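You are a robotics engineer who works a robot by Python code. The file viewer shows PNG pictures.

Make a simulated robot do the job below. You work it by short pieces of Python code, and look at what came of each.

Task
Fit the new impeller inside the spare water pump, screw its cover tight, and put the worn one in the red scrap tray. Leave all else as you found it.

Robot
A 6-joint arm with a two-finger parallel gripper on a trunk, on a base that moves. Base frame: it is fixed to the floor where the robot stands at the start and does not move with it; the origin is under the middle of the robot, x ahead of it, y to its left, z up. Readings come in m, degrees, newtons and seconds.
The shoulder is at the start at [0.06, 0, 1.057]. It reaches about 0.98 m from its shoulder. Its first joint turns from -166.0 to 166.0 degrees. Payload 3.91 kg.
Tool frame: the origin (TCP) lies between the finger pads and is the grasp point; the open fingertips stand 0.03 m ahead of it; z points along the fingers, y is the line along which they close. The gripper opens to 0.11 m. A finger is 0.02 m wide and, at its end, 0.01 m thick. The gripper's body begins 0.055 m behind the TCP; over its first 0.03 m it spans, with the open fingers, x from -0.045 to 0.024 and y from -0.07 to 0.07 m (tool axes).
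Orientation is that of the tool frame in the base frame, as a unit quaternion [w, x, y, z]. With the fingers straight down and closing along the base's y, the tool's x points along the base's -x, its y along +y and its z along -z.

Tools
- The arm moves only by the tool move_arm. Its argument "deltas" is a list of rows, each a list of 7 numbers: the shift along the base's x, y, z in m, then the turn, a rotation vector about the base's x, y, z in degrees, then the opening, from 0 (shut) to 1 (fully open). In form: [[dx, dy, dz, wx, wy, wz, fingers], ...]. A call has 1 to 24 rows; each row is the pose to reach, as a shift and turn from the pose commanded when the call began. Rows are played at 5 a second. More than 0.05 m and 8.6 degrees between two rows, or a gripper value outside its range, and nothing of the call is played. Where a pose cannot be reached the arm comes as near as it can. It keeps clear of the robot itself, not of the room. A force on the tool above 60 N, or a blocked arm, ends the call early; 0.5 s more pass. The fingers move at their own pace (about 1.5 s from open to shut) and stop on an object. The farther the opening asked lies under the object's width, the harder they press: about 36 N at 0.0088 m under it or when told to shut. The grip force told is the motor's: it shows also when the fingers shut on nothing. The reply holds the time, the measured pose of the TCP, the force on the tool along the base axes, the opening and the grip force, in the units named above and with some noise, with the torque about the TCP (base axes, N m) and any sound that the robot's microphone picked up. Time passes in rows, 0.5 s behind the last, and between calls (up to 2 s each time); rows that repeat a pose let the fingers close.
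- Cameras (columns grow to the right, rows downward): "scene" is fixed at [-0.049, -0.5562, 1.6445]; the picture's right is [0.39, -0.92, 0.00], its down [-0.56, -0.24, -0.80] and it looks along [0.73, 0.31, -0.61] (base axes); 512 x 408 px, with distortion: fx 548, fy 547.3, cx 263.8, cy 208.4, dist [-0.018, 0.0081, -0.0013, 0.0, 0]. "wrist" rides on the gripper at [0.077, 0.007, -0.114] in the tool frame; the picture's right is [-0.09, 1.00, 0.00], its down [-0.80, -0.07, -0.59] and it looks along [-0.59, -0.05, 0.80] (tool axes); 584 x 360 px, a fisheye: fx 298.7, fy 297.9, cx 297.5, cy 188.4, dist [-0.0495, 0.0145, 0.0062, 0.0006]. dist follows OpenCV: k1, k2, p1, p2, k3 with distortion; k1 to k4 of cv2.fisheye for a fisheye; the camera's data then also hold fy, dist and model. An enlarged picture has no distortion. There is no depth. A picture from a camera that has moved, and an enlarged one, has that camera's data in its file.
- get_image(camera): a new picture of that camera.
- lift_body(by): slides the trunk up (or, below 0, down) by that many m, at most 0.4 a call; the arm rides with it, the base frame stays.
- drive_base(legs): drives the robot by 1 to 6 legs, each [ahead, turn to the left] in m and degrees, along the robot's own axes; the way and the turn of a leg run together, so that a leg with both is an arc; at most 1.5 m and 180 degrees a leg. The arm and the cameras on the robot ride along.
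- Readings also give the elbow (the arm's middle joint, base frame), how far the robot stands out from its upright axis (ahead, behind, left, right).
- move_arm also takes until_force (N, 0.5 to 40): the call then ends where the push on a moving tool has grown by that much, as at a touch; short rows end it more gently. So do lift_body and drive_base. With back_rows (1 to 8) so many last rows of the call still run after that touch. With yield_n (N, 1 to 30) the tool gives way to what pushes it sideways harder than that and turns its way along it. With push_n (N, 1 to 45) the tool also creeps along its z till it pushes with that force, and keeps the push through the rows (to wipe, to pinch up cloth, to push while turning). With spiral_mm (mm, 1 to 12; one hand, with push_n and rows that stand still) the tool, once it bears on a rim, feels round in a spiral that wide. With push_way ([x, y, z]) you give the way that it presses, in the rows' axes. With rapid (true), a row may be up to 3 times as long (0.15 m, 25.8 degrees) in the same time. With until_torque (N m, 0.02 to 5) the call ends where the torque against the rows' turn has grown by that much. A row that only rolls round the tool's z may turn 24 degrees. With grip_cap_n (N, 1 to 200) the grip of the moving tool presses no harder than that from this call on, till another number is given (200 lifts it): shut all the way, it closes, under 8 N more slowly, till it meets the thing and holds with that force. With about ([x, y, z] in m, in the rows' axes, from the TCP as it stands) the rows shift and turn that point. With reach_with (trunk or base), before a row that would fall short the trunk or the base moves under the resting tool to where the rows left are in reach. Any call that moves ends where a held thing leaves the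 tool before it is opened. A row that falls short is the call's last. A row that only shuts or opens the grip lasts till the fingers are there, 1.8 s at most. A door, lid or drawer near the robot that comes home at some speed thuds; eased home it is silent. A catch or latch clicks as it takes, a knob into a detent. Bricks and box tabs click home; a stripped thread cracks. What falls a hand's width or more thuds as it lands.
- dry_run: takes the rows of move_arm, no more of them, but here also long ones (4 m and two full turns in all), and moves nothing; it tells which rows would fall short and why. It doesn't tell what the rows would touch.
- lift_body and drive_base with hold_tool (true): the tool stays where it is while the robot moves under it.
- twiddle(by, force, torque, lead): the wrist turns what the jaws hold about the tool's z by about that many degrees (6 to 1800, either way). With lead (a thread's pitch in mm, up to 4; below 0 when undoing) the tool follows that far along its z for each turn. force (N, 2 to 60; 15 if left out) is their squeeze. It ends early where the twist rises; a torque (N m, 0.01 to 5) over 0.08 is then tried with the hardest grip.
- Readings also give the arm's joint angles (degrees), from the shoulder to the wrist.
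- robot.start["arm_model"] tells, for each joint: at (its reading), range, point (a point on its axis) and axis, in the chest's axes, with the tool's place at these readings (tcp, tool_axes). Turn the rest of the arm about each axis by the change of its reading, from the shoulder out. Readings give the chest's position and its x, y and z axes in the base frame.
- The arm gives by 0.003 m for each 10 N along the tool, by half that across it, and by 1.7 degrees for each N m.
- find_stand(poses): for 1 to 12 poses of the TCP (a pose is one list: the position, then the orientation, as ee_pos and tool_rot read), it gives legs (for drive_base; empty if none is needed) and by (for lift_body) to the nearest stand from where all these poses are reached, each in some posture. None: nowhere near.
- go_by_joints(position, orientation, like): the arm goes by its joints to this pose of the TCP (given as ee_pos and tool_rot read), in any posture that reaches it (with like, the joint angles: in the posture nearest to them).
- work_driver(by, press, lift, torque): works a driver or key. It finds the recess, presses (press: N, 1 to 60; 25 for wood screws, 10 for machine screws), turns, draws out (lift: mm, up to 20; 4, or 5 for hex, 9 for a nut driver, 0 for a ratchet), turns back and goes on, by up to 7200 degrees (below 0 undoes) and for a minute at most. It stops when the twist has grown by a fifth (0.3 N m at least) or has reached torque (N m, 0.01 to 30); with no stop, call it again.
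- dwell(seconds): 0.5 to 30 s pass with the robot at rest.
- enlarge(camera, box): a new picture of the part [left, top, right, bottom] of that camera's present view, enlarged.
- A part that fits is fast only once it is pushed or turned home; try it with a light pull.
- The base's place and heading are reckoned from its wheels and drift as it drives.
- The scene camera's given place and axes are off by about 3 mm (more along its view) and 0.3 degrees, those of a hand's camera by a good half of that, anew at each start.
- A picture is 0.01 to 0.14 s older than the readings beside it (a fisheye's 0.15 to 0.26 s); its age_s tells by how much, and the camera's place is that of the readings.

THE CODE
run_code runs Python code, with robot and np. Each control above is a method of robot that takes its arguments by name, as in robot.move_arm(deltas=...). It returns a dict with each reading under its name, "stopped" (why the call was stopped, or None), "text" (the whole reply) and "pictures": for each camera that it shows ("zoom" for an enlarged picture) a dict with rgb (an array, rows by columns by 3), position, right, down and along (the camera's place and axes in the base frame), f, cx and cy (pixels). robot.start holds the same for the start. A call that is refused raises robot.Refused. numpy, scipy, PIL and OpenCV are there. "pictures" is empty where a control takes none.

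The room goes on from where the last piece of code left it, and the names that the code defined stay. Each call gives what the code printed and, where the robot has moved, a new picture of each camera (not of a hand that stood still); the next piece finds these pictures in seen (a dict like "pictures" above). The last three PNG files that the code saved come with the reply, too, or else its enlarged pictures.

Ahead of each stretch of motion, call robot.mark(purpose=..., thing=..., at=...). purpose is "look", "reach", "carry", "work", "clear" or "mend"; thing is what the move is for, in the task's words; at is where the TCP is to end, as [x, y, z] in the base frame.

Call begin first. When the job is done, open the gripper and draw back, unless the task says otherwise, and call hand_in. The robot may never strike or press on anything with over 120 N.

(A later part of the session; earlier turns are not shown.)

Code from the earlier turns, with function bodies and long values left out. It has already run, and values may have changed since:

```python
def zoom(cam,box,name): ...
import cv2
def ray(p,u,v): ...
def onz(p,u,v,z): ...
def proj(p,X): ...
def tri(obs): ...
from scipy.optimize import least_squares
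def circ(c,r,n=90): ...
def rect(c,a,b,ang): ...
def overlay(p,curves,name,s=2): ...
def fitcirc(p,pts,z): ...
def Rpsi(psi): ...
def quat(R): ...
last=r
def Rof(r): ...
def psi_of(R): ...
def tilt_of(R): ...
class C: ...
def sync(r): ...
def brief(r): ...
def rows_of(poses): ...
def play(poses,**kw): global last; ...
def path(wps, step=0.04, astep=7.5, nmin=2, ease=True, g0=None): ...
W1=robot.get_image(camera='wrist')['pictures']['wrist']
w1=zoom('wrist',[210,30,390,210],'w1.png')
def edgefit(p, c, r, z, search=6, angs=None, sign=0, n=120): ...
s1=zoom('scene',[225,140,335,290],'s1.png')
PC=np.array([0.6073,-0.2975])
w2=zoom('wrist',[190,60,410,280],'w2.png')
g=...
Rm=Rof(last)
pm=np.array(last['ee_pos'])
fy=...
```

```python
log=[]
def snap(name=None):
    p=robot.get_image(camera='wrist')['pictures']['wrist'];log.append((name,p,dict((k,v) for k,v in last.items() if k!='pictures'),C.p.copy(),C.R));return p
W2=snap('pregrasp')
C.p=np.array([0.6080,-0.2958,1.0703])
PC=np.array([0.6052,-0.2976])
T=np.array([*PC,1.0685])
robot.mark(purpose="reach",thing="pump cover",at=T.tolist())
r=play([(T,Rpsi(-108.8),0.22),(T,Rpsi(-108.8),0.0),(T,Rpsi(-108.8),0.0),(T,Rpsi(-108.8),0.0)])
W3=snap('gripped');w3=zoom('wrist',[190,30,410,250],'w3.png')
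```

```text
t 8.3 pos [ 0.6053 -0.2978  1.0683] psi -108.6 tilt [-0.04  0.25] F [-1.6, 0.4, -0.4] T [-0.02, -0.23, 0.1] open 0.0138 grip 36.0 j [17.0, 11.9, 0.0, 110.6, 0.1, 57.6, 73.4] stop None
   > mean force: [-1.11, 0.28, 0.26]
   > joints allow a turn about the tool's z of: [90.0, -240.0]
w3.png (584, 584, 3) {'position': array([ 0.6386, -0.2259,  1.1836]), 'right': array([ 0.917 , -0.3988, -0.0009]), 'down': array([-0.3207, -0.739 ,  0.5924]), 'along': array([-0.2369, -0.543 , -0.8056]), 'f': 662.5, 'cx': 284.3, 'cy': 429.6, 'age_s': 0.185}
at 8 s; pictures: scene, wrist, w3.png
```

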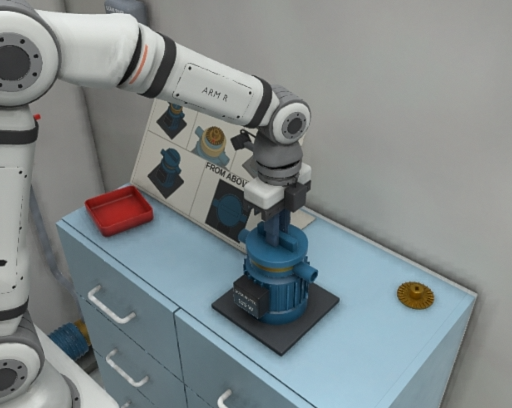

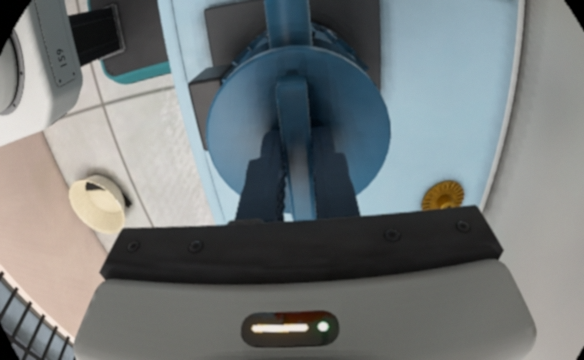

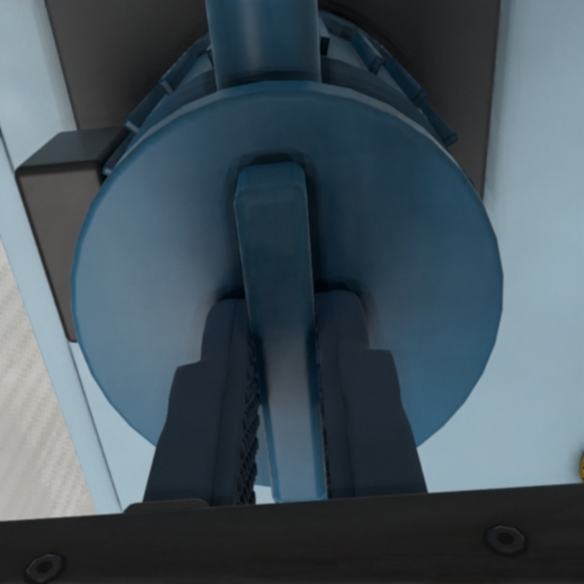

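```python
robot.mark(purpose="work",thing="pump cover",at=[*PC,1.069])
r=play(path([((*PC,1.069),-63.8,0.0)],astep=6))
W4=snap('t45')
s4=zoom('scene',[200,205,350,365],'s4.png')
```

```text
t 10.7 pos [ 0.6053 -0.2977  1.0686] psi -63.9 tilt [-0.1   0.06] F [-1.9, -0.3, 0.2] T [0.09, -0.03, -0.02] open 0.0138 grip 35.9 j [17.0, 11.9, 0.0, 110.6, 0.1, 57.6, 28.9] stop None
   > joints allow a turn about the tool's z of: [140.0, -200.0]
s4.png (410, 512, 3) {'position': array([-0.049 , -0.5562,  1.6445]), 'right': array([ 0.3944, -0.919 ,  0.    ]), 'down': array([-0.5572, -0.2391, -0.7952]), 'along': array([ 0.7308,  0.3136, -0.6063]), 'f': 1396.5, 'cx': 227.2, 'cy': 8.6, 'age_s': 0.089}
at 11 s; pictures: scene, wrist, s4.png
```

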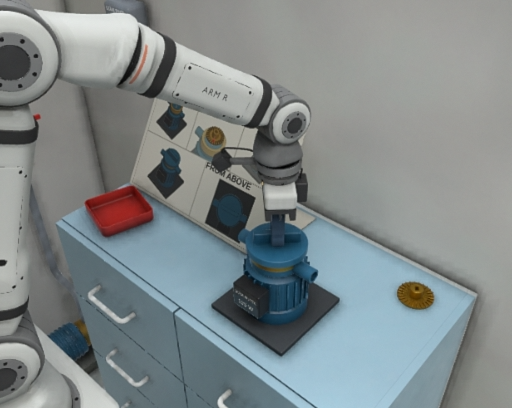

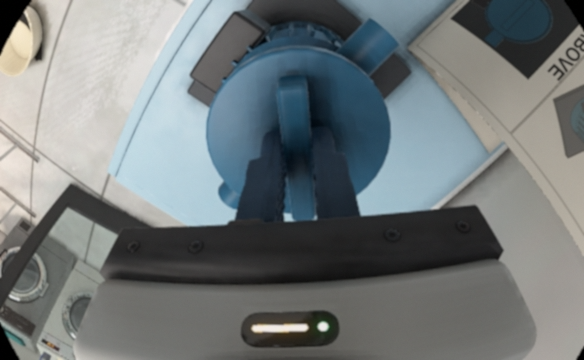

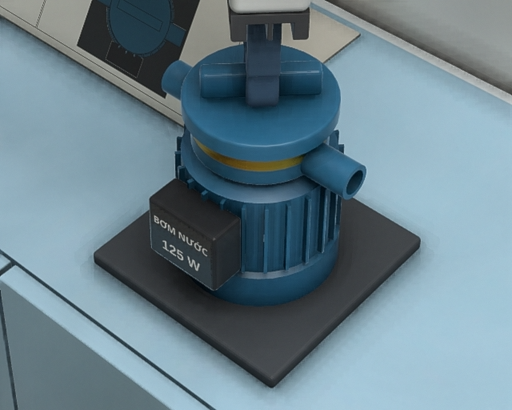

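```python
robot.mark(purpose="work",thing="pump cover",at=[*PC,1.0715])
r=play(path([((*PC,1.0702),31.2,0.0)],astep=7.6,ease=False))
W5=snap('t140')
if np.linalg.norm(r['ft_force'])<15:
    r=play(path([((*PC,1.0715),131.2,0.0)],astep=7.6,ease=False))
    W6=snap('t240')
s5=zoom('scene',[232,212,322,296],'s5.png')
```

```text
t 13.7 pos [ 0.6062 -0.2978  1.0687] psi 31.1 tilt [-0.08 -0.14] F [-1.9, 0.0, -2.0] T [-0.17, 0.34, -0.06] open 0.0138 grip 35.7 j [16.9, 11.8, 0.0, 110.7, -0.1, 57.6, -65.9] stop None
   > joints allow a turn about the tool's z of: [230.0, -100.0]
t 16.8 pos [ 0.6063 -0.298   1.0702] psi 131.4 tilt [-0.05 -0.1 ] F [-2.1, 1.7, -7.1] T [-0.27, -0.28, -0.1] open 0.0138 grip 35.7 j [16.9, 11.7, 0.0, 110.7, -0.1, 57.6, -166.1] stop None
   > joints allow a turn about the tool's z of: [330.0, 0.0]
s5.png (410, 512, 3) {'position': array([-0.049 , -0.5562,  1.6445]), 'right': array([ 0.3944, -0.919 ,  0.    ]), 'down': array([-0.5572, -0.2391, -0.7952]), 'along': array([ 0.7308,  0.3136, -0.6063]), 'f': 2663.2, 'cx': 191.7, 'cy': -17.5, 'age_s': 0.083}
at 17 s; pictures: scene, wrist, s5.png
```

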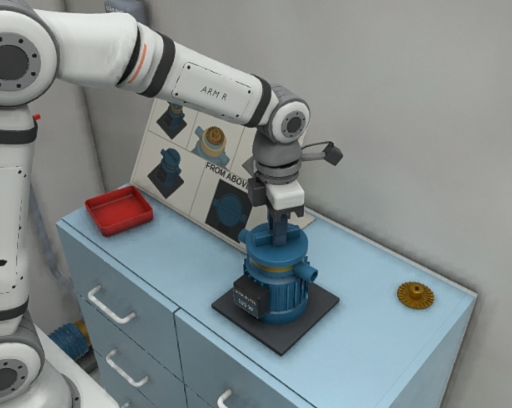

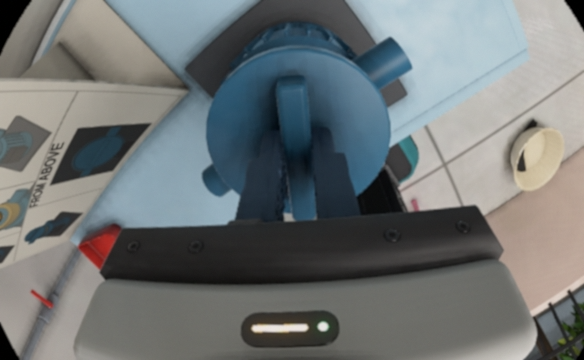

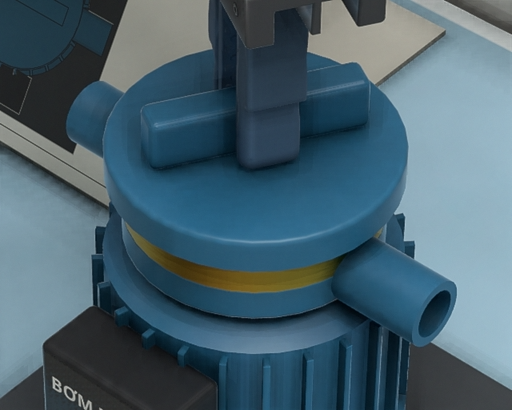

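```python
def regrip(psi0,sgn,T):
    ps=[(T,Rpsi(psi0),0.5)]
    for a,g in [(10,.95),(25,.95),(45,.95),(67,.95),(90,.95),(113,.95),(135,.9),(155,.7),(170,.5),(180,.35),(180,.3),(180,0.0),(180,0.0)]:
        ps.append((T,Rpsi(psi0+sgn*(a if a<180 else 179.9)),g))
    return ps
robot.mark(purpose="reach",thing="pump cover",at=C.p.tolist())
r=play(regrip(131.2,-1,C.p.copy()))
W7=snap('regrip')
```

```text
t 21.7 pos [ 0.6061 -0.2987  1.0726] psi -48.5 tilt [-0.2  -0.16] F [0.7, 0.9, -0.4] T [0.19, 0.12, 0.04] open 0.0138 grip 36.2 j [16.9, 11.6, 0.0, 110.2, -0.2, 58.2, 13.9] stop None
   > mean force: [0.54, 0.41, 0.61]
   > joints allow a turn about the tool's z of: [150.0, -180.0]
at 22 s; pictures: scene, wrist
```

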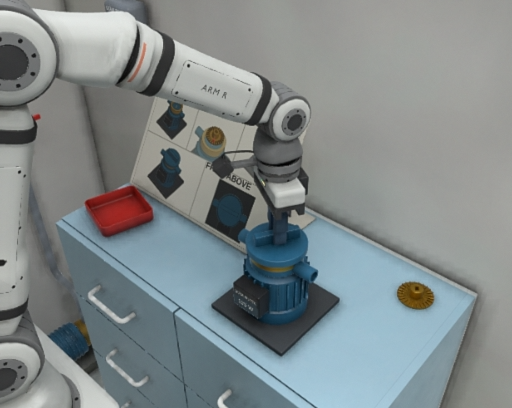

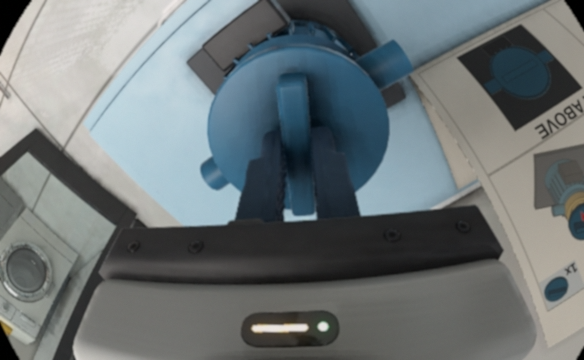

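```python
robot.mark(purpose="work",thing="pump cover",at=[*PC,1.076])
for psi,z in [(21.3,1.0743),(76.3,1.0750),(131.3,1.0756)]:
    r=play(path([((*PC,z),psi,0.0)],astep=7.6,ease=False))
    snap('u%d'%psi)
    if r['ft_force'][2]>-4 or r['stopped']: break
s6=zoom('scene',[232,212,322,296],'s6.png')
```

```text
t 24.0 pos [ 0.6068 -0.2979  1.0732] psi 21.4 tilt [-0.11 -0.02] F [-2.5, 1.4, -6.2] T [-0.02, -0.15, -0.1] open 0.0138 grip 36.2 j [16.9, 11.5, 0.0, 110.3, -0.1, 58.2, -56.1] stop None
   > joints allow a turn about the tool's z of: [220.0, -110.0]
t 25.9 pos [ 0.6064 -0.2976  1.0735] psi 76.4 tilt [0. 0.] F [-2.2, 4.0, -7.2] T [0.12, -0.19, -0.06] open 0.0138 grip 36.3 j [16.9, 11.5, 0.0, 110.3, -0.1, 58.2, -111.2] stop None
   > joints allow a turn about the tool's z of: [280.0, -60.0]
t 28.0 pos [ 0.6053 -0.2981  1.074 ] psi 131.5 tilt [-0.09 -0.21] F [-2.3, 2.0, -6.0] T [0.13, 0.15, -0.09] open 0.0138 grip 35.7 j [16.9, 11.3, 0.0, 110.4, -0.1, 58.2, -166.3] stop None
   > joints allow a turn about the tool's z of: [330.0, 0.0]
s6.png (410, 512, 3) {'position': array([-0.049 , -0.5562,  1.6445]), 'right': array([ 0.3944, -0.919 ,  0.    ]), 'down': array([-0.5572, -0.2391, -0.7952]), 'along': array([ 0.7308,  0.3136, -0.6063]), 'f': 2663.2, 'cx': 191.7, 'cy': -17.5, 'age_s': 0.102}
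at 28 s; pictures: scene, wrist, s6.png
```

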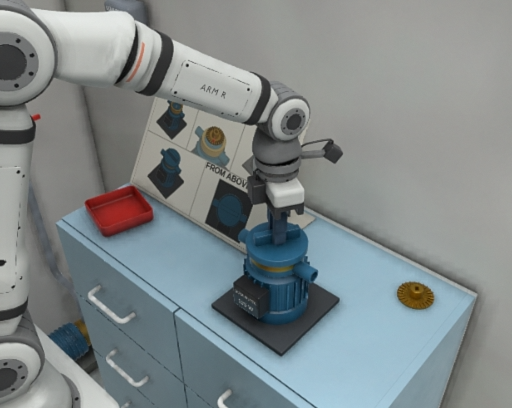

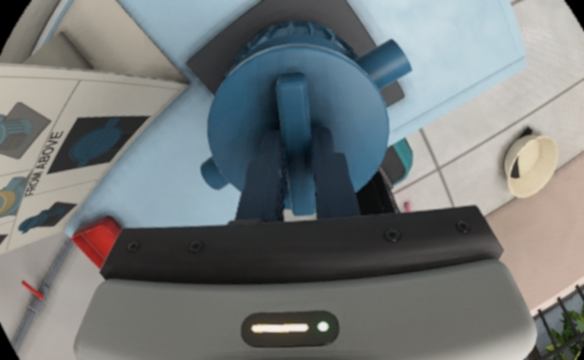

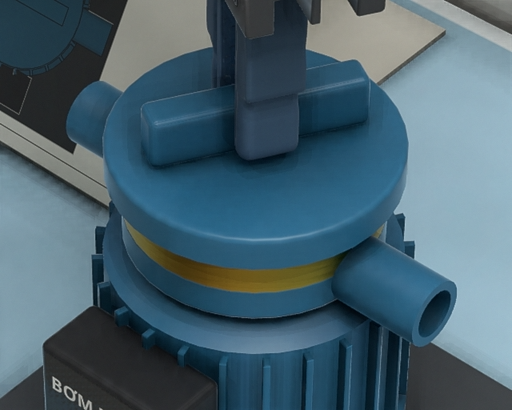

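```python
robot.mark(purpose="work",thing="pump cover",at=[*PC,1.080])
r=play([(np.array([*PC,1.0756+dz]),C.R,0.0) for dz in (0.001,0.002,0.003,0.003)],until_force=8)
s7=zoom('scene',[232,212,322,296],'s7.png')
```

```text
t 29.3 pos [ 0.6053 -0.2981  1.074 ] psi 131.5 tilt [-0.09 -0.21] F [-1.8, 1.2, -0.8] T [0.01, 0.1, -0.01] open 0.0138 grip 35.9 j [16.9, 11.5, 0.0, 110.3, -0.1, 58.2, -166.3] stop stopped in row 4: the force on the tool changed by as much as was asked; the commanded pose now lies on the row's line, as far along as the tool got
   > joints allow a turn about the tool's z of: [330.0, 0.0]
   > stopped in row 4: the force on the tool changed by as much as was asked; the commanded pose now lies on the row's line, as far along as the tool got
s7.png (410, 512, 3) {'position': array([-0.049 , -0.5562,  1.6445]), 'right': array([ 0.3944, -0.919 ,  0.    ]), 'down': array([-0.5572, -0.2391, -0.7952]), 'along': array([ 0.7308,  0.3136, -0.6063]), 'f': 2663.2, 'cx': 191.7, 'cy': -17.5, 'age_s': 0.084}
at 29 s; pictures: scene, wrist, s7.png
```

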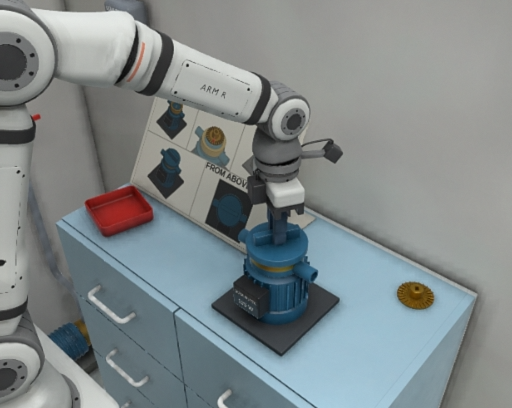

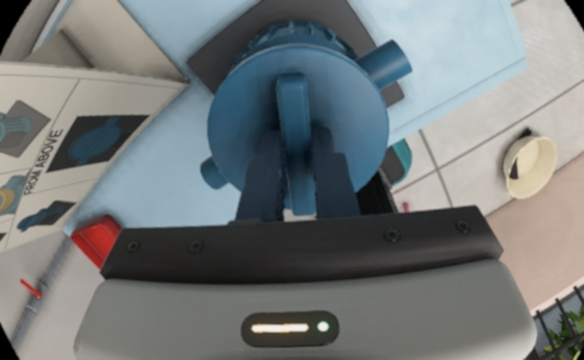

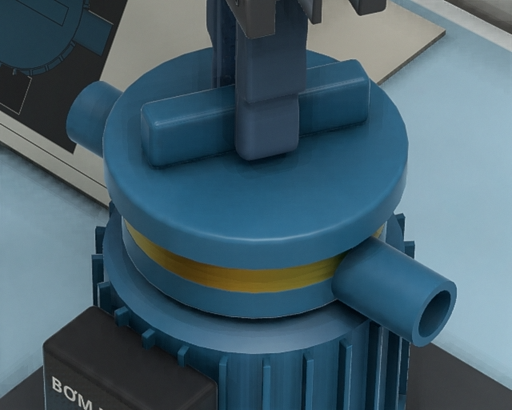

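```python
C.p=np.array([*PC,1.0738]);C.R=Rpsi(131.3);C.psi=131.3
robot.mark(purpose="reach",thing="pump cover",at=[*PC,1.072])
ps=regrip(131.3,-1,C.p.copy())
T=np.array([*PC,1.0718])
ps[-3:]=[(T,R_,g) for _,R_,g in ps[-3:]]
r=play(ps);snap('regrip2')
robot.mark(purpose="work",thing="pump cover",at=[*PC,1.076])
for psi,z in [(21.3,1.0752),(76.3,1.0758),(131.3,1.0763)]:
    r=play(path([((*PC,z),psi,0.0)],astep=7.6,ease=False))
    snap('v%d'%psi)
    if r['ft_force'][2]>-4 or r['stopped']: break
s8=zoom('scene',[232,212,322,296],'s8.png')
```

```text
t 33.6 pos [ 0.6059 -0.2975  1.0725] psi -48.4 tilt [0.05 0.1 ] F [1.1, -1.1, -0.5] T [0.06, 0.11, -0.02] open 0.0138 grip 35.9 j [17.0, 11.4, 0.0, 110.7, 0.1, 57.7, 13.4] stop None
   > mean force: [-0.1, -0.55, -0.42]
   > joints allow a turn about the tool's z of: [160.0, -180.0]
t 36.0 pos [ 0.6048 -0.2983  1.0726] psi 21.6 tilt [0.09 0.13] F [-2.1, -3.4, -3.9] T [-0.16, -0.27, -0.07] open 0.0138 grip 35.9 j [17.1, 11.4, 0.0, 110.6, 0.1, 58.0, -56.7] stop None
   > joints allow a turn about the tool's z of: [230.0, -110.0]
s8.png (410, 512, 3) {'position': array([-0.049 , -0.5562,  1.6445]), 'right': array([ 0.3944, -0.919 ,  0.    ]), 'down': array([-0.5572, -0.2391, -0.7952]), 'along': array([ 0.7308,  0.3136, -0.6063]), 'f': 2663.2, 'cx': 191.7, 'cy': -17.5, 'age_s': 0.049}
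at 36 s; pictures: scene, wrist, s8.png
```

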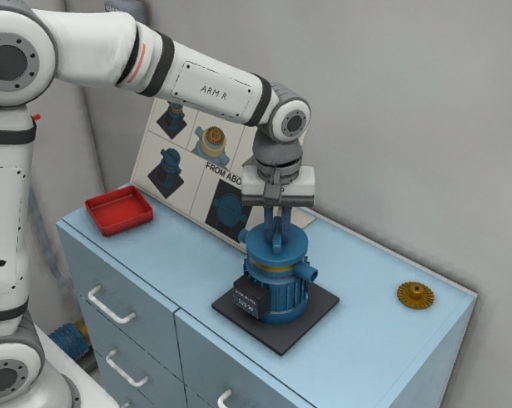

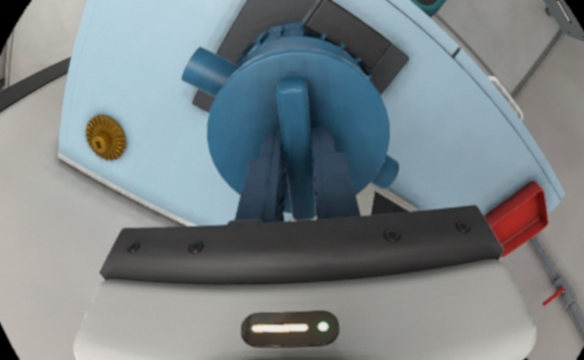

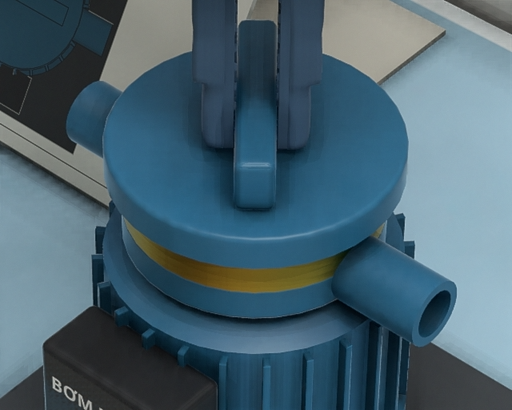

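```python
for psi,z in [(76.3,1.0768),(131.3,1.0774)]:
    r=play(path([((*PC,z),psi,0.0)],astep=7.6,ease=False))
    snap('v%d'%psi)
    if r['ee_pos'][2]>z-0.0015 or r['stopped']: break
s8=zoom('scene',[232,212,322,296],'s8.png')
```

```text
t 37.9 pos [ 0.6048 -0.2989  1.0728] psi 76.7 tilt [-0.16  0.02] F [1.1, -4.7, -6.3] T [-0.12, 0.07, -0.08] open 0.0138 grip 35.8 j [17.1, 11.4, 0.0, 110.4, 0.1, 58.2, -111.8] stop None
   > joints allow a turn about the tool's z of: [280.0, -60.0]
t 39.8 pos [ 0.6071 -0.299   1.0732] psi 131.5 tilt [-0.1   0.05] F [2.9, -2.5, -5.5] T [-0.07, -0.05, -0.07] open 0.0138 grip 35.6 j [17.0, 11.5, 0.0, 110.3, 0.0, 58.3, -166.3] stop None
   > joints allow a turn about the tool's z of: [330.0, 0.0]
s8.png (410, 512, 3) {'position': array([-0.049 , -0.5562,  1.6445]), 'right': array([ 0.3944, -0.919 ,  0.    ]), 'down': array([-0.5572, -0.2391, -0.7952]), 'along': array([ 0.7308,  0.3136, -0.6063]), 'f': 2663.2, 'cx': 191.7, 'cy': -17.5, 'age_s': 0.056}
at 40 s; pictures: scene, wrist, s8.png
```

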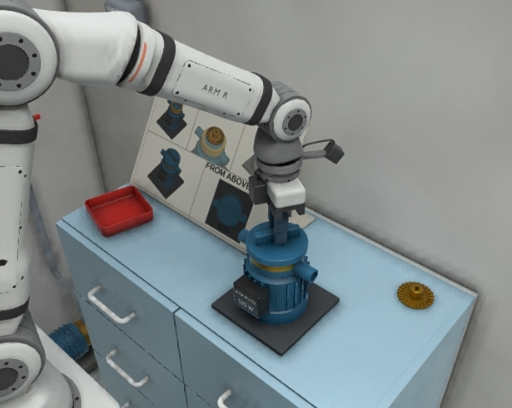

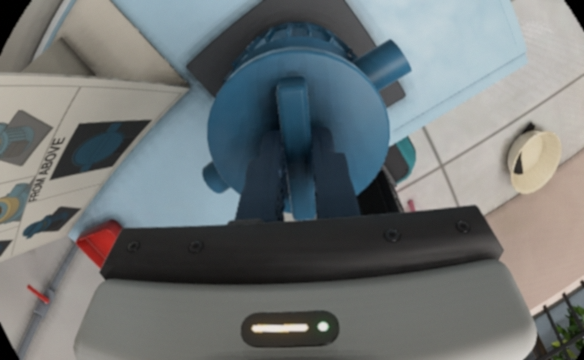

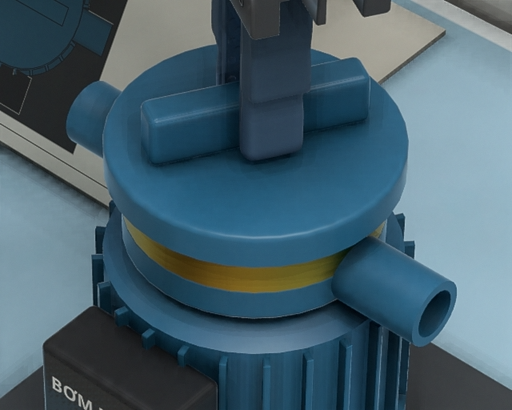

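```python
robot.mark(purpose="reach",thing="pump cover",at=[*PC,1.074])
ps=regrip(131.3,-1,C.p.copy())
T=np.array([*PC,1.0752])
ps[-3:]=[(T,R_,g) for _,R_,g in ps[-3:]]
r=play(ps);snap('regrip3');z0=r['ee_pos'][2]
robot.mark(purpose="work",thing="pump cover",at=[*PC,1.078])
for psi,z,rise in [(11.3,1.0795,0.0005),(71.3,1.0802,0.001),(131.3,1.0807,0.0015)]:
    r=play(path([((*PC,z),psi,0.0)],astep=7.6,ease=False))
    snap('x%d'%psi)
    if (r['ee_pos'][2]>z0+rise+0.0012 and r['ft_force'][2]>-4) or r['stopped']: break
s8=zoom('scene',[232,212,322,296],'s8.png')
```

```text
t 44.9 pos [ 0.6052 -0.2966  1.0755] psi -48.5 tilt [0.05 0.1 ] F [-0.3, -0.5, 1.4] T [0.04, -0.06, -0.06] open 0.0138 grip 36.1 j [17.0, 11.3, 0.0, 110.2, 0.1, 58.5, 13.5] stop None
   > mean force: [0.01, 0.39, 0.25]
   > joints allow a turn about the tool's z of: [160.0, -180.0]
t 46.8 pos [ 0.6047 -0.298   1.076 ] psi 11.5 tilt [-0.24  0.09] F [-4.1, -2.2, -7.1] T [-0.09, -0.22, -0.11] open 0.0138 grip 35.8 j [16.9, 11.3, 0.0, 110.2, -0.1, 58.7, -46.4] stop None
   > joints allow a turn about the tool's z of: [210.0, -120.0]
t 48.9 pos [ 0.6056 -0.299   1.0756] psi 71.6 tilt [-0.19 -0.13] F [-0.9, -2.3, -10.5] T [-0.07, 0.07, -0.08] open 0.0138 grip 36.3 j [16.9, 11.2, 0.0, 110.2, -0.2, 58.6, -106.2] stop None
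   > joints allow a turn about the tool's z of: [270.0, -60.0]
t 50.9 pos [ 0.6061 -0.2983  1.0764] psi 131.7 tilt [ 0.06 -0.15] F [1.9, -0.4, -11.6] T [-0.2, -0.25, -0.07] open 0.0138 grip 36.6 j [16.9, 11.2, 0.0, 110.2, -0.2, 58.4, -166.5] stop None
   > joints allow a turn about the tool's z of: [330.0, 0.0]
s8.png (410, 512, 3) {'position': array([-0.049 , -0.5562,  1.6445]), 'right': array([ 0.3944, -0.919 ,  0.    ]), 'down': array([-0.5572, -0.2391, -0.7952]), 'along': array([ 0.7308,  0.3136, -0.6063]), 'f': 2663.2, 'cx': 191.7, 'cy': -17.5, 'age_s': 0.041}
at 51 s; pictures: scene, wrist, s8.png
```

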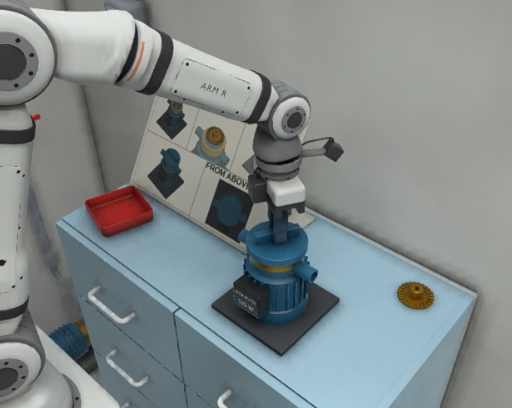

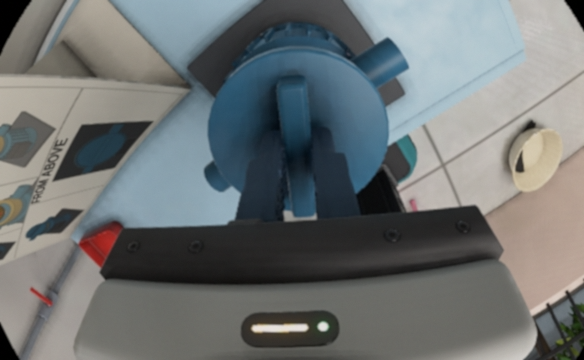

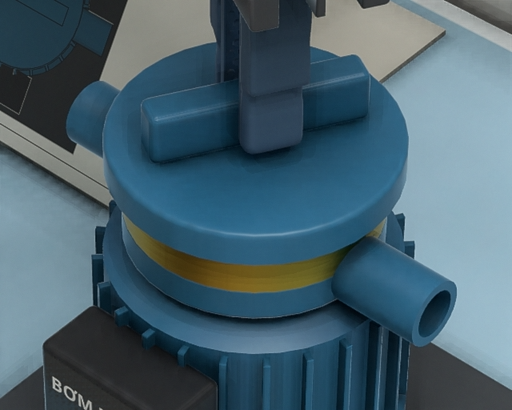

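```python
def unscrew_stroke(zg):
    robot.mark(purpose="reach",thing="pump cover",at=[*PC,zg])
    ps=regrip(131.3,-1,C.p.copy())
    T=np.array([*PC,zg])
    ps[-3:]=[(T,R_,g) for _,R_,g in ps[-3:]]
    r=play(ps);snap('regrip');z0=r['ee_pos'][2]
    robot.mark(purpose="work",thing="pump cover",at=[*PC,zg+0.003])
    ps=[]
    for i in range(1,23):
        t=i/22
        ps.append((np.array([*PC,zg+0.0015*t+0.003*min(1,t*3)]),Rpsi(-48.6+179.9*t),0.0))
    r=play(ps);snap('stroke')
    print('rise',r['ee_pos'][2]-z0)
    return r
r=unscrew_stroke(1.0765)
s8=zoom('scene',[232,212,322,296],'s8.png')
```

```text
t 55.6 pos [ 0.6049 -0.2974  1.0767] psi -48.5 tilt [-0.11  0.3 ] F [-0.3, 2.8, 0.6] T [0.05, 0.09, -0.1] open 0.0138 grip 36.7 j [17.0, 11.3, 0.0, 110.0, 0.2, 58.9, 13.4] stop None
   > mean force: [0.55, 2.13, 0.18]
   > joints allow a turn about the tool's z of: [160.0, -180.0]
t 60.4 pos [ 0.608  -0.2987  1.0779] psi 131.7 tilt [ 0.27 -0.25] F [2.9, -3.3, -5.5] T [0.19, 0.14, -0.05] open 0.0138 grip 36.1 j [16.9, 11.0, 0.0, 110.1, -0.2, 58.6, -166.5] stop None
   > joints allow a turn about the tool's z of: [330.0, 0.0]
rise 0.0012000000000000899
s8.png (410, 512, 3) {'position': array([-0.049 , -0.5562,  1.6445]), 'right': array([ 0.3944, -0.919 ,  0.    ]), 'down': array([-0.5572, -0.2391, -0.7952]), 'along': array([ 0.7308,  0.3136, -0.6063]), 'f': 2663.2, 'cx': 191.7, 'cy': -17.5, 'age_s': 0.091}
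at 60 s; pictures: scene, wrist, s8.png
```

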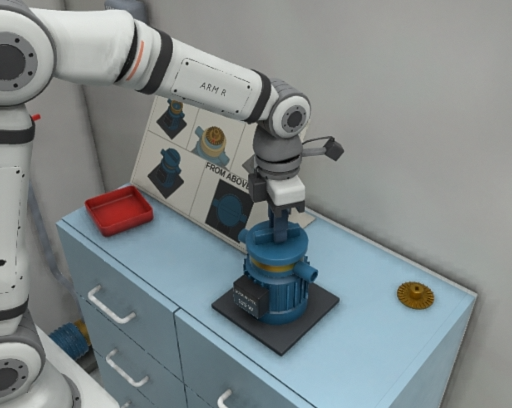

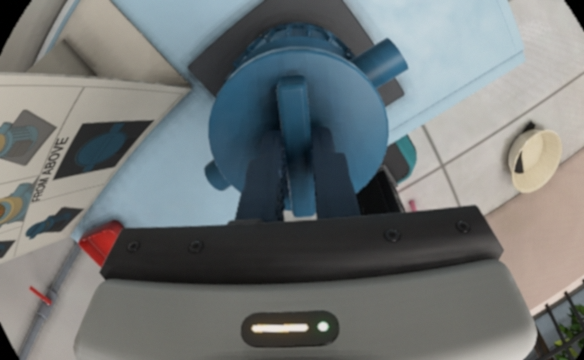

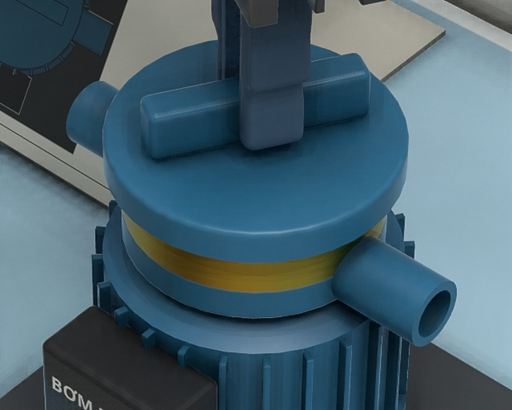

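```python
PC=np.array([0.6065,-0.2982])
r=unscrew_stroke(1.0775)
s8=zoom('scene',[232,212,322,296],'s8.png')
```

```text
t 66.0 pos [ 0.6076 -0.2983  1.0779] psi -48.4 tilt [0.05 0.1 ] F [-1.3, -0.1, 0.5] T [-0.19, -0.17, 0.0] open 0.0138 grip 35.9 j [17.0, 11.3, 0.0, 109.8, 0.1, 58.9, 13.4] stop None
   > mean force: [-0.37, -0.41, 0.48]
   > joints allow a turn about the tool's z of: [160.0, -180.0]
t 70.8 pos [ 0.6071 -0.2978  1.081 ] psi 131.3 tilt [-0.15 -0.06] F [0.1, -0.6, -4.3] T [0.0, -0.02, -0.02] open 0.0138 grip 35.8 j [16.8, 11.1, 0.0, 109.6, -0.2, 59.3, -166.1] stop None
   > joints allow a turn about the tool's z of: [330.0, 0.0]
rise 0.0030999999999998806
s8.png (410, 512, 3) {'position': array([-0.049 , -0.5562,  1.6445]), 'right': array([ 0.3944, -0.919 ,  0.    ]), 'down': array([-0.5572, -0.2391, -0.7952]), 'along': array([ 0.7308,  0.3136, -0.6063]), 'f': 2663.2, 'cx': 191.7, 'cy': -17.5, 'age_s': 0.042}
at 71 s; pictures: scene, wrist, s8.png
```

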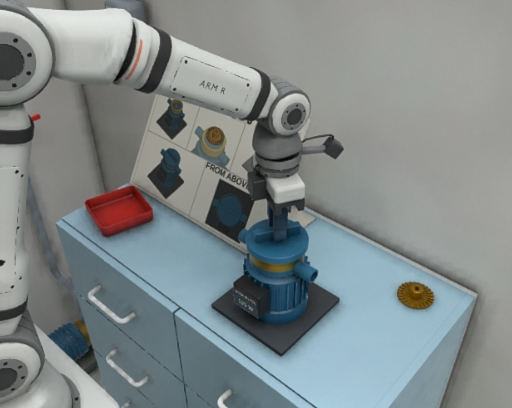

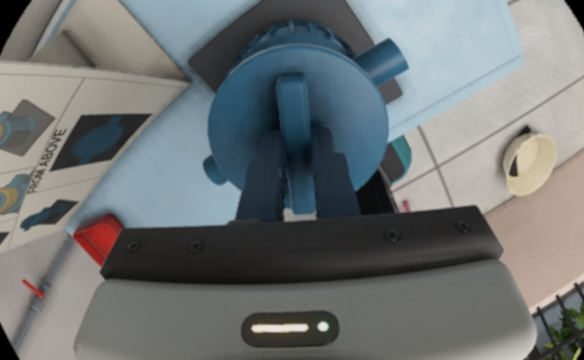

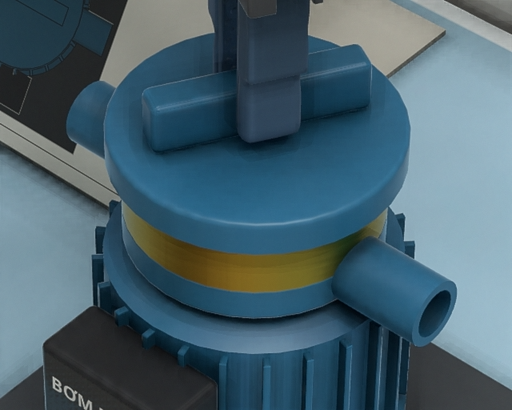

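```python
CS=np.array([0.645,-0.065])
robot.mark(purpose="carry",thing="pump cover",at=[*CS,0.93])
r=play([(np.array([*PC,z]),C.R,0.0) for z in (1.087,1.092,1.097)],until_force=8)
if not r['stopped']:
    ps=path([((PC[0],PC[1]+0.005,1.125),126,0),((0.625,-0.17,1.125),85,0),((*CS,1.03),45,0),((*CS,0.955),40,0)],step=0.035,astep=7)
    r=play(ps)
    snap('coverdown')
s9=zoom('scene',[232,212,322,296],'s9.png')
s10=zoom('scene',[160,190,270,300],'s10.png')
```

```text
t 72.0 pos [ 0.6067 -0.2984  1.0967] psi 131.5 tilt [-0.15 -0.06] F [0.3, -0.2, -3.4] T [0.03, 0.01, 0.0] open 0.0138 grip 36.6 j [16.8, 10.3, 0.0, 108.0, -0.2, 61.8, -166.1] stop None
   > joints allow a turn about the tool's z of: [330.0, 0.0]
t 76.3 pos [ 0.6437 -0.0637  0.9546] psi 40.2 tilt [0. 0.] F [0.1, 0.0, -3.1] T [-0.02, -0.02, 0.01] open 0.0138 grip 35.8 j [-14.5, 17.0, 0.0, 125.2, 0.1, 37.8, -43.7] stop None
   > joints allow a turn about the tool's z of: [210.0, -130.0]
s9.png (410, 512, 3) {'position': array([-0.049 , -0.5562,  1.6445]), 'right': array([ 0.3944, -0.919 ,  0.    ]), 'down': array([-0.5572, -0.2391, -0.7952]), 'along': array([ 0.7308,  0.3136, -0.6063]), 'f': 2663.2, 'cx': 191.7, 'cy': -17.5, 'age_s': 0.085}
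s10.png (410, 512, 3) {'position': array([-0.049 , -0.5562,  1.6445]), 'right': array([ 0.3944, -0.919 ,  0.    ]), 'down': array([-0.5572, -0.2391, -0.7952]), 'along': array([ 0.7308,  0.3136, -0.6063]), 'f': 2035.1, 'cx': 437.5, 'cy': 68.3, 'age_s': 0.085}
at 76 s; pictures: scene, wrist, s9.png, s10.png
```

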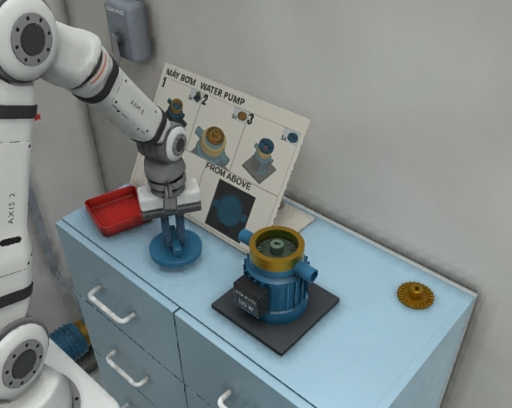

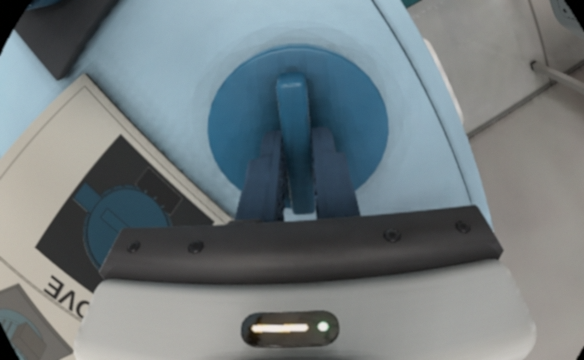

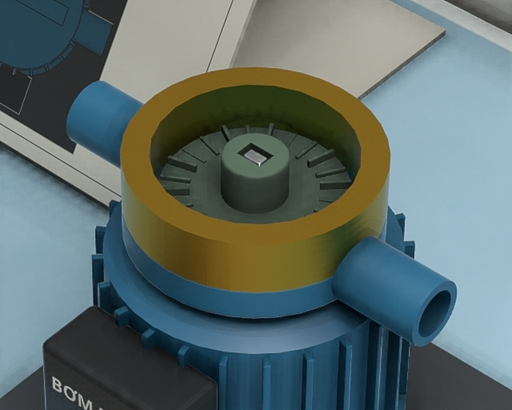

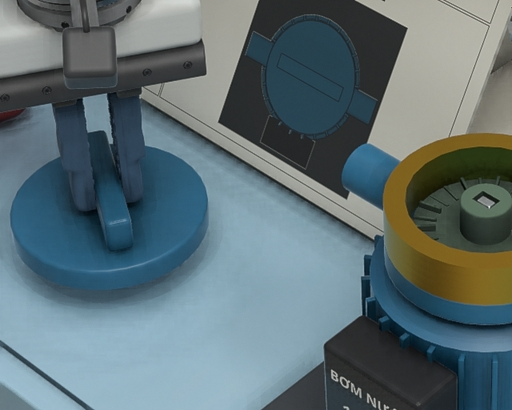

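```python
r=play([(np.array([*CS,z]),C.R,0.0) for z in np.arange(0.950,0.915,-0.004)],until_force=3)
sA=zoom('scene',[250,220,305,268],'sA.png')
```

```text
t 78.4 pos [ 0.6468 -0.0645  0.9287] psi 40.2 tilt [0. 0.] F [-0.4, -0.6, -2.4] T [0.01, 0.0, 0.02] open 0.0138 grip 35.9 j [-14.4, 20.1, 0.0, 126.0, 0.1, 34.0, -43.8] stop stopped in row 8: the force on the tool changed by as much as was asked; the commanded pose now lies on the row's line, as far along as the tool got
   > joints allow a turn about the tool's z of: [210.0, -130.0]
   > stopped in row 8: the force on the tool changed by as much as was asked; the commanded pose now lies on the row's line, as far along as the tool got
sA.png (410, 512, 3) {'position': array([-0.049 , -0.5562,  1.6445]), 'right': array([ 0.3944, -0.919 ,  0.    ]), 'down': array([-0.5572, -0.2391, -0.7952]), 'along': array([ 0.7308,  0.3136, -0.6063]), 'f': 4666.3, 'cx': 139.5, 'cy': -98.7, 'age_s': 0.065}
at 78 s; pictures: scene, wrist, sA.png
```

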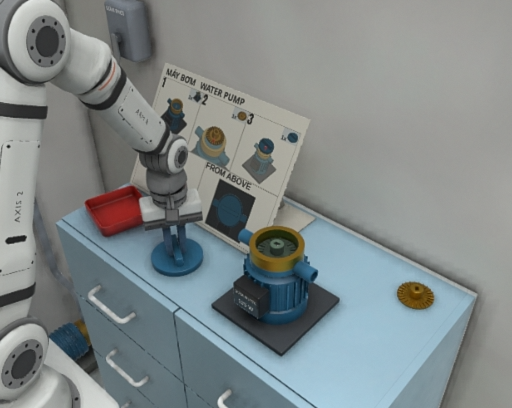

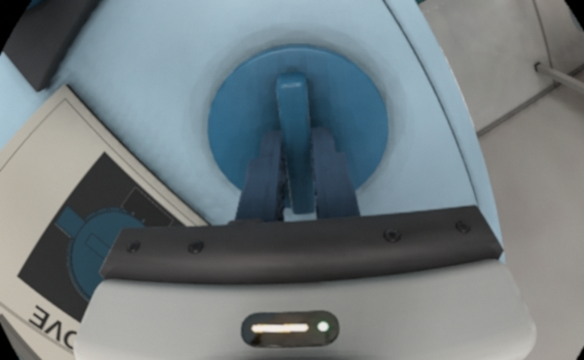

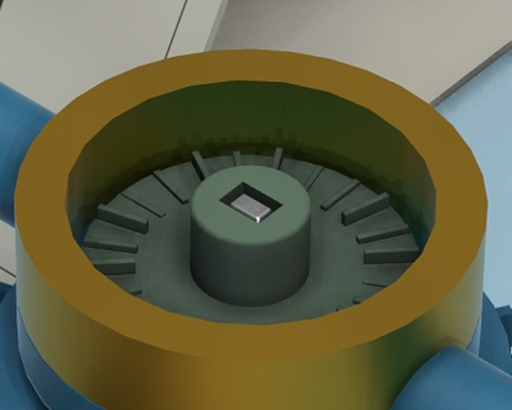

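```python
COVER_POSE=(np.array(last['ee_pos']),psi_of(Rof(last)))
snap('coverontable')
for z in (1.028,1.031,1.034):
    print(z,'outer',fitcirc(sA,[(15,195),(40,135),(120,75),(245,49),(370,72),(455,135),(487,210),(460,285),(370,342),(255,360),(130,337),(45,275)],z),'inner',fitcirc(sA,[(67,197),(85,145),(150,98),(245,80),(345,100),(415,150),(436,208),(415,268),(345,311),(255,324),(160,307),(90,262)],z))
for z in (1.02,1.024,1.028):
    print(z,'hub',fitcirc(sA,[(190,202),(205,177),(250,164),(295,177),(311,204),(295,232),(250,243),(207,231)],z))
    B=np.array([onz(sA,*uv,z) for uv in [(219,198),(243,181),(283,204),(259,222)]])
    print(z,B.mean(0),np.linalg.norm(B[0]-B[3]),np.linalg.norm(B[1]-B[2]),np.linalg.norm(B[0]-B[1]),np.linalg.norm(B[2]-B[3]),np.degrees(np.arctan2(*(B[0]+B[1]-B[2]-B[3])[1::-1])),np.degrees(np.arctan2(*(B[1]+B[2]-B[0]-B[3])[1::-1])))
for z in (1.004,1.008,1.012):
    print(z,'hubfoot',fitcirc(sA,[(191,268),(207,295),(250,306),(295,295),(310,270)],z))
```

```text
1.028 outer (array([ 0.6122, -0.297 ,  0.0474]), np.float64(0.0008890488861287085)) inner (array([ 0.6122, -0.2969,  0.0373]), np.float64(0.0007414624332292563))
1.031 outer (array([ 0.609 , -0.2982,  0.0472]), np.float64(0.000884722614246651)) inner (array([ 0.609 , -0.2982,  0.0372]), np.float64(0.0007378543433975079))
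1.034 outer (array([ 0.6057, -0.2995,  0.0469]), np.float64(0.0008803963422714667)) inner (array([ 0.6058, -0.2994,  0.037 ]), np.float64(0.0007342462535052247))
1.02 hub (array([ 0.6195, -0.2939,  0.0123]), np.float64(0.00015330251295788376))
1.02 [ 0.6202 -0.2937  1.02  ] 0.010895962086059897 0.010740828127143578 0.007272532727268593 0.007459750856127469 70.95760544907418 -19.415068059901
1.024 hub (array([ 0.6152, -0.2956,  0.0122]), np.float64(0.0001523205914443649))
1.024 [ 0.6159 -0.2954  1.024 ] 0.01082617209671762 0.010672031790060125 0.007225951252634212 0.007411970226144121 70.95760544907415 -19.415068059901166
1.028 hub (array([ 0.611 , -0.2973,  0.0122]), np.float64(0.000151338669927812))
1.028 [ 0.6116 -0.2971  1.028 ] 0.010756382107375305 0.010603235452976725 0.007179369778000039 0.007364189596160896 70.95760544907446 -19.41506805990119
1.004 hubfoot (array([ 0.6184, -0.2946,  0.0123]), np.float64(0.0002710200846045979))
1.008 hubfoot (array([ 0.6142, -0.2962,  0.0122]), np.float64(0.00026932753147700973))
1.012 hubfoot (array([ 0.61  , -0.2979,  0.0121]), np.float64(0.00026763497838381417))
at 78 s; pictures: none, as the robot has not moved
```

```python
C.R=Rpsi(40);C.psi=40
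C.p=np.array([0.6455,-0.0648,0.9280])
robot.mark(purpose="clear",thing="pump cover",at=[*C.p[:2],0.965])
p0=C.p.copy()
r=play([(p0,C.R,0.3),(p0+[0,0,0.012],C.R,0.32),(p0+[0,0,0.035],C.R,0.32)])
robot.mark(purpose="reach",thing="worn impeller",at=[*PC,1.046])
r=play(path([((0.635,-0.13,1.06),39.5,0.32),((0.617,-0.23,1.10),39,0.32),((*PC,1.085),38.5,0.32)],step=0.035))
snap('oldhover')
w5=zoom('wrist',[235,60,365,190],'w5.png')
s11=zoom('scene',[232,200,322,284],'s11.png')
```

```text
t 79.9 pos [ 0.6464 -0.0643  0.9621] psi 40.2 tilt [0. 0.] F [1.4, -0.4, 0.4] T [-0.02, 0.02, -0.01] open 0.0356 grip 0.1 j [-14.5, 16.2, 0.0, 124.6, 0.1, 39.3, -43.7] stop None
   > joints allow a turn about the tool's z of: [210.0, -130.0]
t 82.2 pos [ 0.6067 -0.2998  1.0848] psi 38.8 tilt [-0.01  0.36] F [-0.2, 0.8, 0.4] T [-0.03, 0.01, 0.01] open 0.0356 grip 0.0 j [17.1, 10.9, 0.0, 109.1, 0.3, 60.2, -73.9] stop None
   > joints allow a turn about the tool's z of: [240.0, -90.0]
w5.png (584, 584, 3) {'position': array([ 0.5426, -0.3407,  1.201 ]), 'right': array([-0.5525,  0.8335,  0.0027]), 'down': array([0.6692, 0.4416, 0.5977]), 'along': array([ 0.4971,  0.332 , -0.8017]), 'f': 1215.9, 'cx': 280.1, 'cy': 577.3, 'age_s': 0.172}
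s11.png (410, 512, 3) {'position': array([-0.049 , -0.5562,  1.6445]), 'right': array([ 0.3944, -0.919 ,  0.    ]), 'down': array([-0.5572, -0.2391, -0.7952]), 'along': array([ 0.7308,  0.3136, -0.6063]), 'f': 2665.8, 'cx': 191.7, 'cy': 40.9, 'age_s': 0.072}
at 82 s; pictures: scene, wrist, w5.png, s11.png
```

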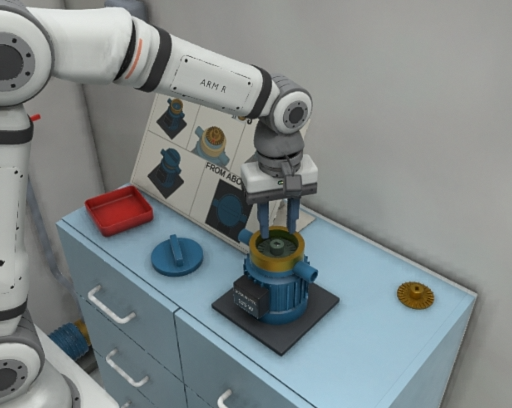

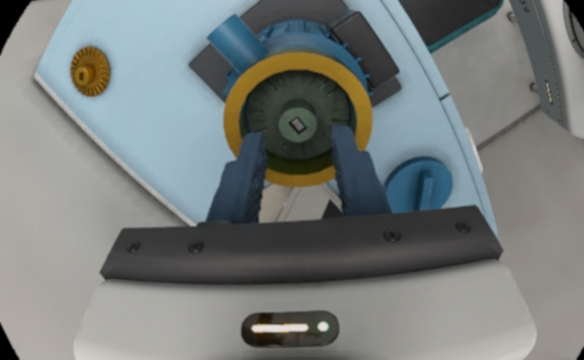

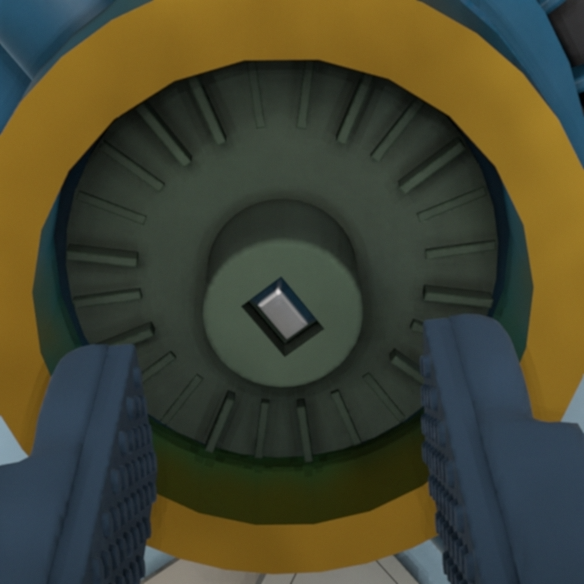

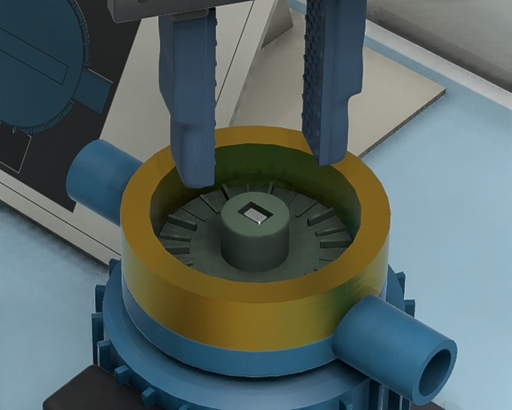

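```python
def quad(p,pts,z):
    B=np.array([onz(p,*uv,z) for uv in pts])
    a=B[0]+B[1]-B[2]-B[3];b=B[1]+B[2]-B[0]-B[3]
    return B.mean(0),round(np.linalg.norm(a)/2,5),round(np.degrees(np.arctan2(a[1],a[0]))%180,1),round(np.linalg.norm(b)/2,5),round(np.degrees(np.arctan2(b[1],b[0]))%180,1)
for z in (1.024,1.027,1.030):
    x,_=fitcirc(w5,[(203,308),(222,262),(282,238),(343,262),(362,312),(340,365),(285,387),(225,365)],z)
    print(z,'hub',x,'hole',quad(w5,[(242,305),(281,277),(324,327),(285,356)],z))
    print('  rim in',fitcirc(w5,[(33,290),(70,170),(175,80),(300,60),(420,98),(510,200),(533,300),(400,498),(285,524),(190,505)],z))
print('shaft',quad(w5,[(255,308),(279,290),(309,324),(286,342)],1.024))
```

```text
1.024 hub [ 0.6095 -0.2953  0.0126] hole (array([ 0.6097, -0.2951,  1.024 ]), np.float64(0.01086), np.float64(71.9), np.float64(0.00776), np.float64(161.7))
  rim in (array([ 0.6101, -0.2949,  0.0387]), np.float64(0.0004543471224438961))
1.027 hub [ 0.6084 -0.2961  0.0123] hole (array([ 0.6085, -0.2959,  1.027 ]), np.float64(0.01067), np.float64(71.9), np.float64(0.00763), np.float64(161.7))
  rim in (array([ 0.6089, -0.2957,  0.0381]), np.float64(0.00044664632327810067))
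1.03 hub [ 0.6073 -0.2969  0.0121] hole (array([ 0.6074, -0.2967,  1.03  ]), np.float64(0.01049), np.float64(71.9), np.float64(0.00749), np.float64(161.7))
  rim in (array([ 0.6078, -0.2964,  0.0374]), np.float64(0.0004389455241187168))
shaft (array([ 0.6097, -0.2953,  1.024 ]), np.float64(0.00746), np.float64(73.4), np.float64(0.00476), np.float64(163.0))
at 82 s; pictures: none, as the robot has not moved
```

```python
T=np.array([*PC,1.046])
r=play(path([(T,38.5,0.32)],step=0.006),until_force=5)
snap('oldpre');w6=zoom('wrist',[235,85,365,215],'w6.png')
if not r['stopped']:
    r=play([(T,C.R,0.0),(T,C.R,0.0),(T,C.R,0.0)])
    snap('oldgrip');w7=zoom('wrist',[235,85,365,215],'w7.png');OLD=dict(last)
    s12=zoom('scene',[245,212,310,268],'s12.png')
```

```text
t 84.2 pos [ 0.6063 -0.2971  1.0478] psi 38.6 tilt [0.11 0.04] F [0.4, 1.1, 1.0] T [-0.01, -0.06, 0.02] open 0.0356 grip 0.0 j [17.0, 13.4, 0.0, 112.3, 0.1, 54.2, -73.7] stop None
   > joints allow a turn about the tool's z of: [240.0, -100.0]
w6.png (584, 584, 3) {'position': array([ 0.5436, -0.3417,  1.1623]), 'right': array([-0.5543,  0.8324, -0.0014]), 'down': array([0.6681, 0.446 , 0.5956]), 'along': array([ 0.4963,  0.3292, -0.8033]), 'f': 1254.4, 'cx': 280.1, 'cy': 467.8, 'age_s': 0.179}
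t 85.4 pos [ 0.606  -0.2969  1.0478] psi 38.6 tilt [0.11 0.04] F [-0.7, -0.5, 3.1] T [-0.05, -0.03, 0.02] open 0.0253 grip 35.8 j [17.0, 13.4, 0.0, 112.4, 0.1, 54.2, -73.7] stop None
   > mean force: [-0.39, 0.61, 2.66]
   > joints allow a turn about the tool's z of: [240.0, -100.0]
w7.png (584, 584, 3) {'position': array([ 0.5434, -0.3416,  1.1622]), 'right': array([-0.5545,  0.8322, -0.0016]), 'down': array([0.6679, 0.4462, 0.5956]), 'along': array([ 0.4963,  0.3292, -0.8033]), 'f': 1254.4, 'cx': 280.1, 'cy': 467.8, 'age_s': 0.181}
s12.png (410, 512, 3) {'position': array([-0.049 , -0.5562,  1.6445]), 'right': array([ 0.3944, -0.919 ,  0.    ]), 'down': array([-0.5572, -0.2391, -0.7952]), 'along': array([ 0.7308,  0.3136, -0.6063]), 'f': 4000.7, 'cx': 156.1, 'cy': -26.3, 'age_s': 0.081}
at 85 s; pictures: scene, wrist, w6.png, w7.png, s12.png
```

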